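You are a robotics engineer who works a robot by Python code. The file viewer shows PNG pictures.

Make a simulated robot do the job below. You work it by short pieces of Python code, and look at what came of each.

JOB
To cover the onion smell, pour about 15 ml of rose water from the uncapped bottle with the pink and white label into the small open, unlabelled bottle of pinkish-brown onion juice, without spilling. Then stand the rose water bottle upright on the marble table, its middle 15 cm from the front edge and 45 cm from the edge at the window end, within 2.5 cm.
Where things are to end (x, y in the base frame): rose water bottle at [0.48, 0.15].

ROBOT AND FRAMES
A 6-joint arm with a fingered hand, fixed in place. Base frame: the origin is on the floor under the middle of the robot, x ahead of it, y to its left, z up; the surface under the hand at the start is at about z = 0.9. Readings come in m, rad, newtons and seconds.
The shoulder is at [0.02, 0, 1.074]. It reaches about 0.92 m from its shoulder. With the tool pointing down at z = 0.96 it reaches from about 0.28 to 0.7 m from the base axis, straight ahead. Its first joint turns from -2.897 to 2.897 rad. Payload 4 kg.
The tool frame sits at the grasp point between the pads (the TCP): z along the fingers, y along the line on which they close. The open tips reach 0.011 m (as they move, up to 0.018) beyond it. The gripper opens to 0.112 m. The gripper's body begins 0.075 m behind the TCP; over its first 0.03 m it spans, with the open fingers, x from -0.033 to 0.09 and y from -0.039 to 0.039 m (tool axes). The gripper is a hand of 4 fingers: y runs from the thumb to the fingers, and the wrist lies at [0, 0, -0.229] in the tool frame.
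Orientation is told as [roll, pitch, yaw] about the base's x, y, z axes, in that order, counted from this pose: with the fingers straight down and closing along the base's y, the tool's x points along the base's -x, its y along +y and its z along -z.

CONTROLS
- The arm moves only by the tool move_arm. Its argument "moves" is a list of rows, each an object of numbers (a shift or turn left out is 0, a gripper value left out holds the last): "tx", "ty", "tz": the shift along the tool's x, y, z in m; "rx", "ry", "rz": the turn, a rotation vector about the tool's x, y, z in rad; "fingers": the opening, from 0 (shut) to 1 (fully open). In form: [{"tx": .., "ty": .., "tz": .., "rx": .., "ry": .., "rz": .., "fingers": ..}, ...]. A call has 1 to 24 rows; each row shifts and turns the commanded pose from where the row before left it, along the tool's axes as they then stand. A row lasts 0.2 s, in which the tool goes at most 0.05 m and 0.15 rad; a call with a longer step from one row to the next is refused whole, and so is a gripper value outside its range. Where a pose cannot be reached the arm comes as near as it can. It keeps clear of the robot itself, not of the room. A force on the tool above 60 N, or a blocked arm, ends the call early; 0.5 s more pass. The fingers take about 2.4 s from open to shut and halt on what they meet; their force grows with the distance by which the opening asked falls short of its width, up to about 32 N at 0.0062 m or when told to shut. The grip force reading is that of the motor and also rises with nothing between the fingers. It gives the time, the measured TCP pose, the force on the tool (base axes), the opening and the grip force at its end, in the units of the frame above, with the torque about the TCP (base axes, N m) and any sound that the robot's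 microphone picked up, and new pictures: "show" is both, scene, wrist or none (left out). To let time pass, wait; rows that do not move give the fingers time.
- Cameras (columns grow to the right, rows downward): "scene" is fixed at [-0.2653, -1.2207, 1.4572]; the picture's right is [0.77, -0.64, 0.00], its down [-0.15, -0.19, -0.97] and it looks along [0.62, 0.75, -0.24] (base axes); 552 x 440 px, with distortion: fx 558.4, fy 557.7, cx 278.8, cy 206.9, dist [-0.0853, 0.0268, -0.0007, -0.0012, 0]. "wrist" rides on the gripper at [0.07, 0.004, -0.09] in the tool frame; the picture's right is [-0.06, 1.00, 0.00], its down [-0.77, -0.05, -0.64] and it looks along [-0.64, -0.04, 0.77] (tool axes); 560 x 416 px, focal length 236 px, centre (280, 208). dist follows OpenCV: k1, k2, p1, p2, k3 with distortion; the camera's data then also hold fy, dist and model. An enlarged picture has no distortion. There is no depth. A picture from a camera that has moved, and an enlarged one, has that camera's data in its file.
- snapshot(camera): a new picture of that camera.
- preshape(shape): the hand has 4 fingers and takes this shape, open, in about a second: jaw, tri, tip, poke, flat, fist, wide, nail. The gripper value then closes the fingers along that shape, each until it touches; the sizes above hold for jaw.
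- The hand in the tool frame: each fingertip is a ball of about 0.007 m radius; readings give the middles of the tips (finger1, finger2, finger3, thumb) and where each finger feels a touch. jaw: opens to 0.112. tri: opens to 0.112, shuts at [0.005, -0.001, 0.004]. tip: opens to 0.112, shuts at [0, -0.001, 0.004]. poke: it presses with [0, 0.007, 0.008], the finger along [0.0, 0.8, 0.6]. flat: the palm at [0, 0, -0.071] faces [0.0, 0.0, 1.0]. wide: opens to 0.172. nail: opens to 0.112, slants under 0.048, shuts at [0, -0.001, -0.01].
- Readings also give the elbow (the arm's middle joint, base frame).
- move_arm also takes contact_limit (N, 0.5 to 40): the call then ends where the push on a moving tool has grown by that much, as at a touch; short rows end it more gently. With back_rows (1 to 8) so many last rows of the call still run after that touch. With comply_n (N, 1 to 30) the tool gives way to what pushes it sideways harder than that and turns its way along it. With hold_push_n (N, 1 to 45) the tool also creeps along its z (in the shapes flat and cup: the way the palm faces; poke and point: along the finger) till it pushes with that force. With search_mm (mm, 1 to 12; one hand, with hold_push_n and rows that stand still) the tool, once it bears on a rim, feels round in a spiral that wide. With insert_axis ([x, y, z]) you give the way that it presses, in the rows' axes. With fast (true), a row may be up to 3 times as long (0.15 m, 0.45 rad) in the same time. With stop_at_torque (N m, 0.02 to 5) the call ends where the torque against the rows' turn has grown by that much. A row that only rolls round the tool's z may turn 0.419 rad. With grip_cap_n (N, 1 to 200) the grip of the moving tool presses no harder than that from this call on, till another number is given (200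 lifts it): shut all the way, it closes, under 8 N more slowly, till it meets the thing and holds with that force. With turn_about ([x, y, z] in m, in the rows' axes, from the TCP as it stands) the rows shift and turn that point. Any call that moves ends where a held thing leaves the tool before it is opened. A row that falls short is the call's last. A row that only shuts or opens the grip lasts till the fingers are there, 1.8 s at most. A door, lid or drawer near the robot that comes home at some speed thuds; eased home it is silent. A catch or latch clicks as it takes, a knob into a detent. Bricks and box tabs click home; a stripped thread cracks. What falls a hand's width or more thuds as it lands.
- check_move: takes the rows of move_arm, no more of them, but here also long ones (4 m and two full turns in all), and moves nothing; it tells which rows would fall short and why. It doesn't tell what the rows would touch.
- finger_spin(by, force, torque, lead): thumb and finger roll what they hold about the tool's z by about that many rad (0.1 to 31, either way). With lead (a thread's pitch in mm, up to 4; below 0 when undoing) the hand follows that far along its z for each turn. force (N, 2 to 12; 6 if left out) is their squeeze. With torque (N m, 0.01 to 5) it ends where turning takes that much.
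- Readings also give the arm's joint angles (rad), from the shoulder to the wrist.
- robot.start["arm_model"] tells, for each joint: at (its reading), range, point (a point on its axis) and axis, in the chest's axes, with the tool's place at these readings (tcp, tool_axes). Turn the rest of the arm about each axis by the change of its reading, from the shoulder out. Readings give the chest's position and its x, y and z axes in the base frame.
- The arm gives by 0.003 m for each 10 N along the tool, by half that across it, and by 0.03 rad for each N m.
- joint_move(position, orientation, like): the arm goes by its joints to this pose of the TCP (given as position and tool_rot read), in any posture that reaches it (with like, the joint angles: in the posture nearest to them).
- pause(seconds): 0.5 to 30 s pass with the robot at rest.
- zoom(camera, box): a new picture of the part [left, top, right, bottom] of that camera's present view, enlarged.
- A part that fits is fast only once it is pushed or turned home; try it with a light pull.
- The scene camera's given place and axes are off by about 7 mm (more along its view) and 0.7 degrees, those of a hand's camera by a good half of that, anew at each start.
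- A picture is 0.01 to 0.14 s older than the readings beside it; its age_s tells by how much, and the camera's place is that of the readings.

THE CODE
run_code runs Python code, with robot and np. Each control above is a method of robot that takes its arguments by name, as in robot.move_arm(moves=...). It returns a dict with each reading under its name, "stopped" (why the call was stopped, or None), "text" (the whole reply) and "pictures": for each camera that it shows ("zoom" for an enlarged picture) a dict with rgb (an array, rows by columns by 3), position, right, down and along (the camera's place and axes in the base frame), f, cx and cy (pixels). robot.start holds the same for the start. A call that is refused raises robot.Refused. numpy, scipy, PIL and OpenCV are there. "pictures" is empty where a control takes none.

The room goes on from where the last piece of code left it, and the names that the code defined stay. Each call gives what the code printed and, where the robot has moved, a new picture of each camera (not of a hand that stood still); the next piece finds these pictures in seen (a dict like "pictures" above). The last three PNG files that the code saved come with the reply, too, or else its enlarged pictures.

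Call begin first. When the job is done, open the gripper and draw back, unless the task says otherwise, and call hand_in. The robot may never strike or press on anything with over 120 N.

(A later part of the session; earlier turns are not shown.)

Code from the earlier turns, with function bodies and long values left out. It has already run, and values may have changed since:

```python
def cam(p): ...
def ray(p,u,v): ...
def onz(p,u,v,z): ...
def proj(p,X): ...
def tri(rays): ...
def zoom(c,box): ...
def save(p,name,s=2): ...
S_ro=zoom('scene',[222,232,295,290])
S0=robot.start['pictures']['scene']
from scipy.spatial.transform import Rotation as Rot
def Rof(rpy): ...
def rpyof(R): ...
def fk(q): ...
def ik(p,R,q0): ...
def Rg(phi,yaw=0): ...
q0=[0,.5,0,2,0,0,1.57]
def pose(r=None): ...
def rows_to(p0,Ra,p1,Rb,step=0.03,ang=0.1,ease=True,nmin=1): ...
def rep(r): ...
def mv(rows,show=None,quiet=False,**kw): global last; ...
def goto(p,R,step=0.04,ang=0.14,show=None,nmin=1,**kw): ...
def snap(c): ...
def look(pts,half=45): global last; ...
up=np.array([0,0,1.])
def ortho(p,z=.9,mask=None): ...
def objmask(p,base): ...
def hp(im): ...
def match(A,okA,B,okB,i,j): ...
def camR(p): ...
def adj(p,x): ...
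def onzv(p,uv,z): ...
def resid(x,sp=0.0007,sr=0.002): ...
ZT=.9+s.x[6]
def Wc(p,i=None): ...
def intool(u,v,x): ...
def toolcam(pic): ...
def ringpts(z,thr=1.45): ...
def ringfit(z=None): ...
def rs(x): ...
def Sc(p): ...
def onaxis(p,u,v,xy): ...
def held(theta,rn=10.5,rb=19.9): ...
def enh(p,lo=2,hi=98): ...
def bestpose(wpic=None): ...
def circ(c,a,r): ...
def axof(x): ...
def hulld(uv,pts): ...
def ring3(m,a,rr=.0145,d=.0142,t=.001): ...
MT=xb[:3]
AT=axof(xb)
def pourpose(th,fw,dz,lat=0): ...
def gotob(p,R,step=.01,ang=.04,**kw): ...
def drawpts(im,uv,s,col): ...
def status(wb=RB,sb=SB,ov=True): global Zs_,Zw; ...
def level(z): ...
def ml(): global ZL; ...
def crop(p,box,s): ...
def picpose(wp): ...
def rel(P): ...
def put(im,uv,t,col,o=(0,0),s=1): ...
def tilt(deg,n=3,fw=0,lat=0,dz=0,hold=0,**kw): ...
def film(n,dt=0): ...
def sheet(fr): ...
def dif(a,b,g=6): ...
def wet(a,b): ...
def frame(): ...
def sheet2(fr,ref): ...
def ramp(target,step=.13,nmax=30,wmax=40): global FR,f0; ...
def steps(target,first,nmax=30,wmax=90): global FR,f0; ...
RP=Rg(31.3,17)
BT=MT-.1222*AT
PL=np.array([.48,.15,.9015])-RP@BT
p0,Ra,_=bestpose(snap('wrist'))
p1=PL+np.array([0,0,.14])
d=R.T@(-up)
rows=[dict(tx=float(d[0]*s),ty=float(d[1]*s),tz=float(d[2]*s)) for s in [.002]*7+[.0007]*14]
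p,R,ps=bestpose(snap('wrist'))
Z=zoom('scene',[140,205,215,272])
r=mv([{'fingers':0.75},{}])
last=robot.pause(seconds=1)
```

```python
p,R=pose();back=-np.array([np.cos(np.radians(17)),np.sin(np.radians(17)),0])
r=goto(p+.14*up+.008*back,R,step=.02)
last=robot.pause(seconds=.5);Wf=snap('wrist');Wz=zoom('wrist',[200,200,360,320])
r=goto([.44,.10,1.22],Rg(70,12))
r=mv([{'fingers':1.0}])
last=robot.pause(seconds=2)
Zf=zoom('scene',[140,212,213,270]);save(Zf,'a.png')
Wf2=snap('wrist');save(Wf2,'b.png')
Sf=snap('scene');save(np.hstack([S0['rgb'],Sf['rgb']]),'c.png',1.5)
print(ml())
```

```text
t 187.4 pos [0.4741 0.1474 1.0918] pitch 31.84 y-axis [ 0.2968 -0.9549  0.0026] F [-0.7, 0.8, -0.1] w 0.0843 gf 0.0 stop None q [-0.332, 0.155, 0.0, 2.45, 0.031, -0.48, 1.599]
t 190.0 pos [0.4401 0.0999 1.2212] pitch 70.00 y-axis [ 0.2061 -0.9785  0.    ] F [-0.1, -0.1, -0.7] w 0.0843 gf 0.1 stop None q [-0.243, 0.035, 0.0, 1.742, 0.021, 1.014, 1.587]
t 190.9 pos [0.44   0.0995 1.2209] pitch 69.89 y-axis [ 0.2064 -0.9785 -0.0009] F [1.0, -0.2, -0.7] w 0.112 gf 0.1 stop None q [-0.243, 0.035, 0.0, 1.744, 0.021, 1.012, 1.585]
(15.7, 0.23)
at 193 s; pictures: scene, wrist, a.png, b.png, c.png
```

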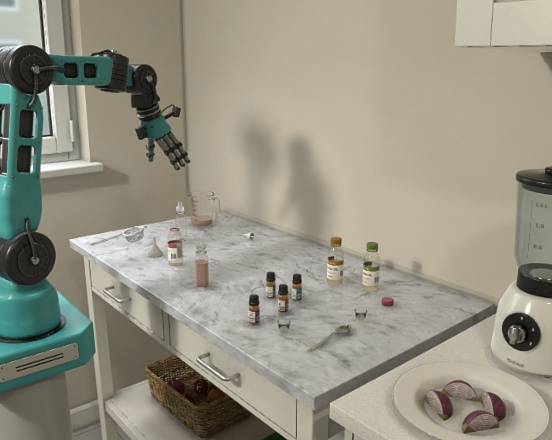

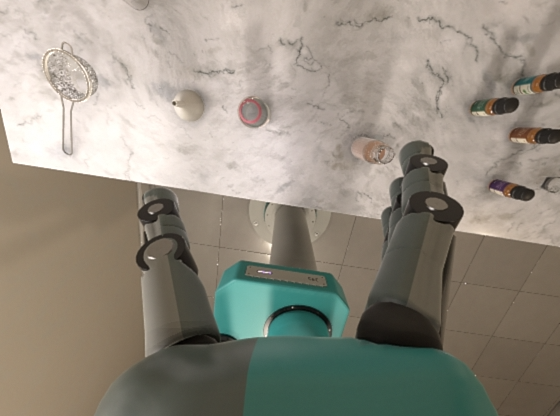

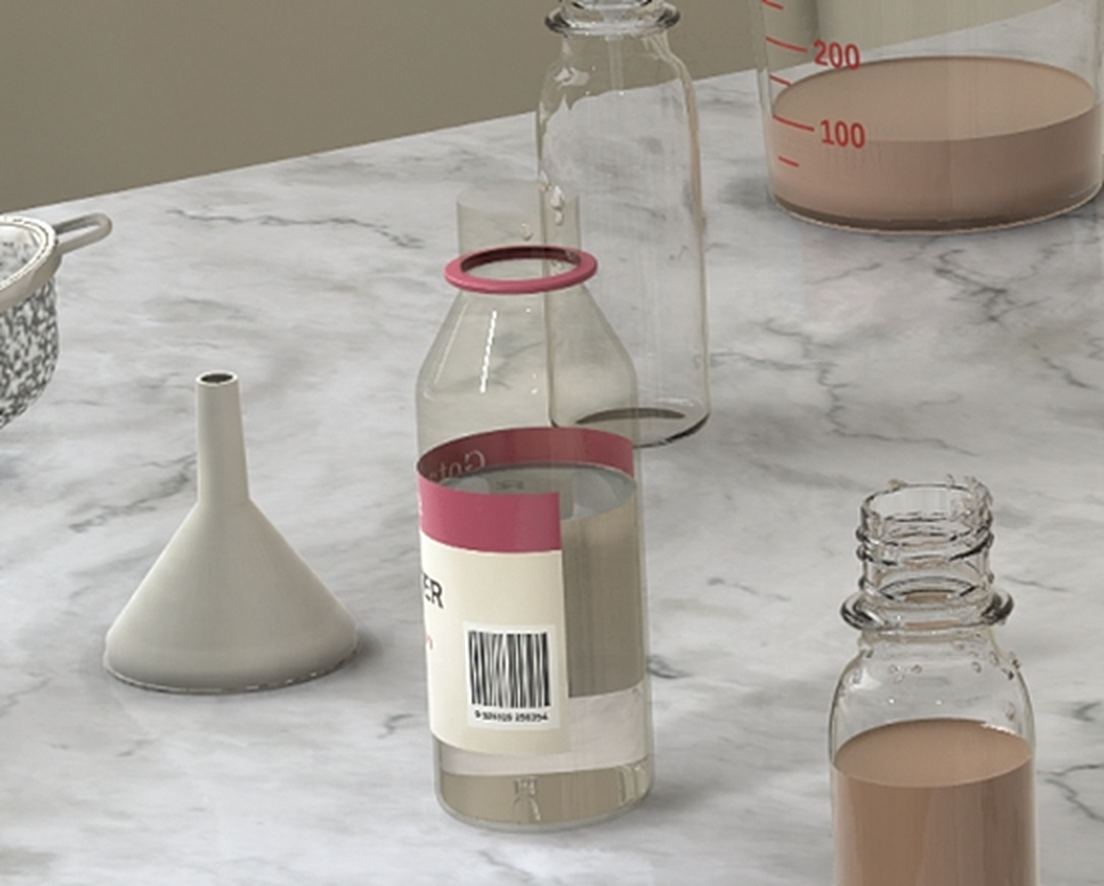

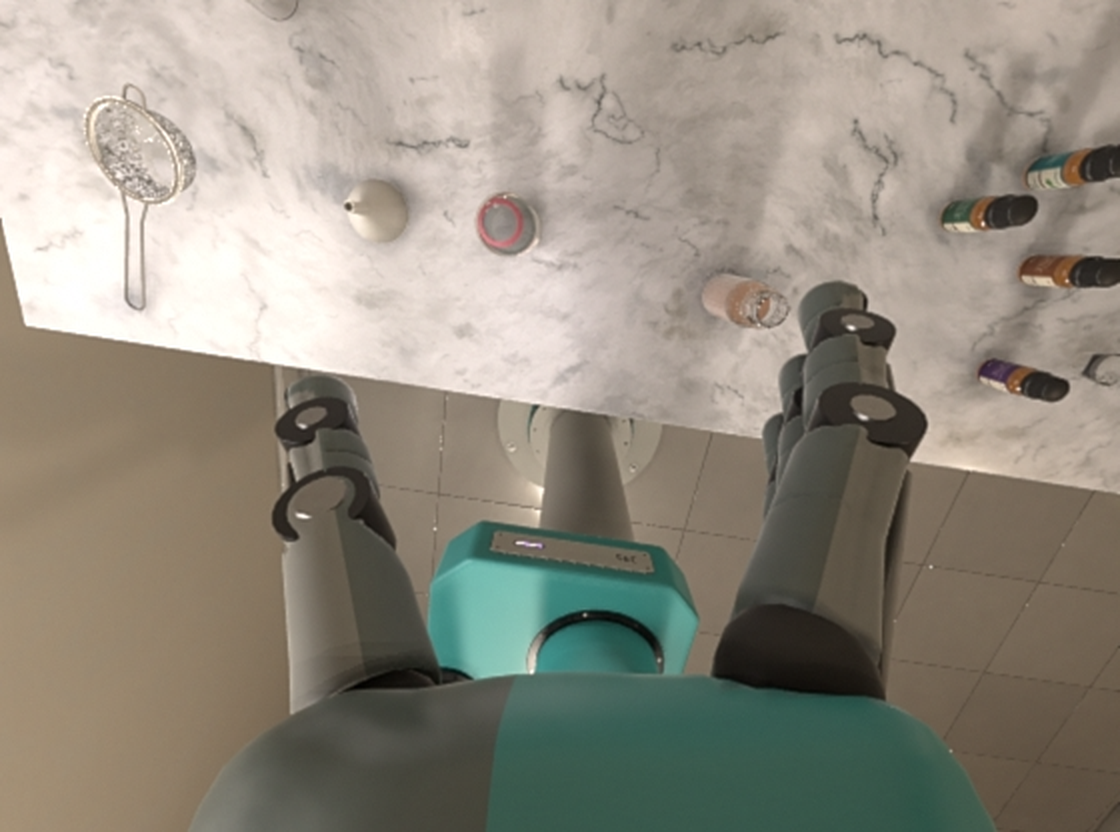

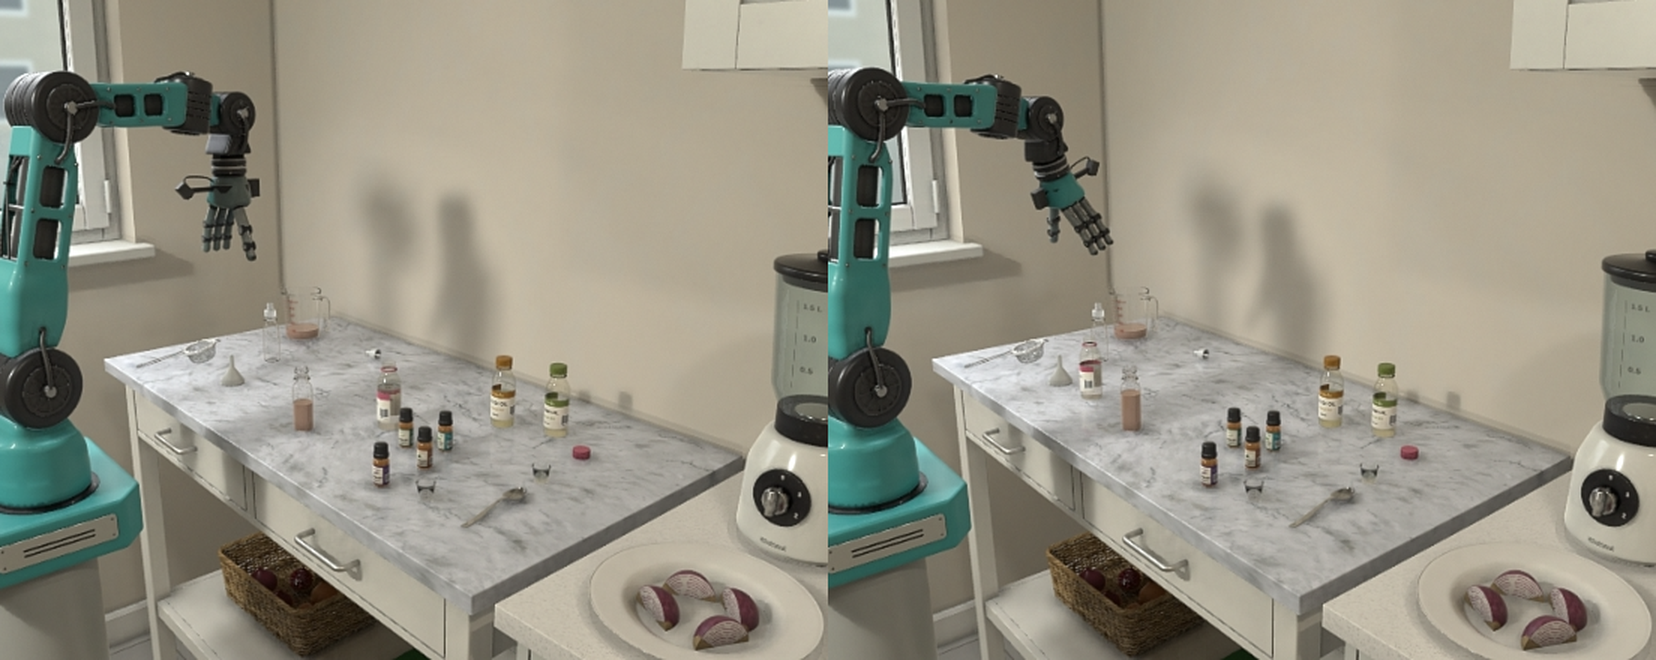

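```python
wc=Wc(Wf2);X,e=tri([ray(wc,500/2,222/2),ray(Sc(Zf),521/2,268/2)]);print('ring',X,e)
print('corner',onz(wc,25/2,326/2,ZT),'front edge',onz(wc,520/2,402/2,ZT),'window edge',onz(wc,2/2,225/2,ZT))
sc=Sc(Zf);o=sc['position'];d=X[:2]-o[:2];d/=np.linalg.norm(d)
z1=onaxis(sc,527/2,463/2,X[:2]+.0199*d)[2];zr=onaxis(sc,521/2,268/2,X[:2])[2]
s0=Sc(S_ro);xy=np.array([.5791,-.1239]);d0=xy-o[:2];d0/=np.linalg.norm(d0)
z0=onaxis(s0,565/2,355/2,xy+.0199*d0)[2];zr0=onaxis(s0,564/2,214/2,xy)[2]
print(z0,zr0,z1,zr,'ml out',((zr-z1)-(zr0-z0))*100*np.pi*1.99**2)
save(zoom('scene',[160,235,192,262]),'a.png')
save(zoom('wrist',[335,115,405,180]),'b.png')
```

```text
ring [0.4854 0.1519 1.0092] [np.float64(0.00032213719908709214), np.float64(0.0003221371990870614)]
corner [0.3317 0.6001 0.9011] front edge [0.3304 0.1309 0.9011] window edge [0.4208 0.5997 0.9011]
0.9770349417227664 1.0095563785634754 0.9639212196401941 1.0092327907221357 ml out 15.912232955108479
at 193 s; pictures: a.png, b.png
```

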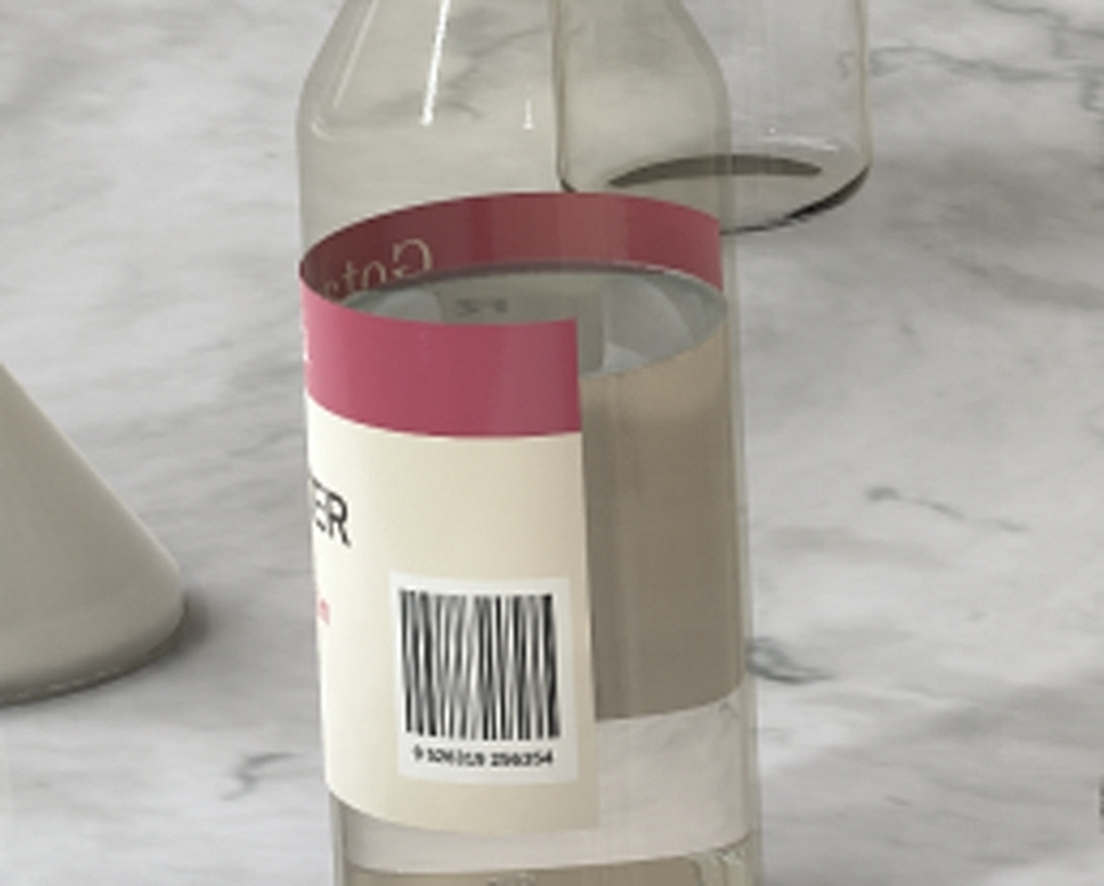

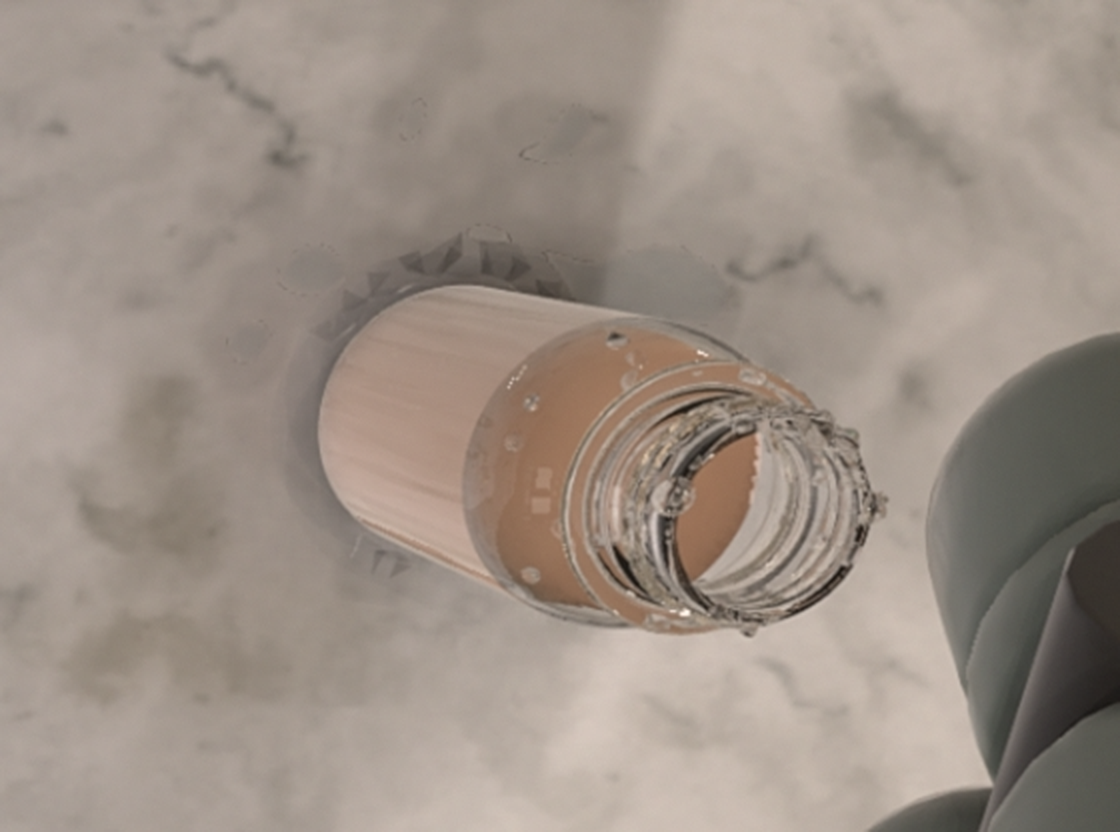

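Request:
hand_in()

```text
Handed in.
```

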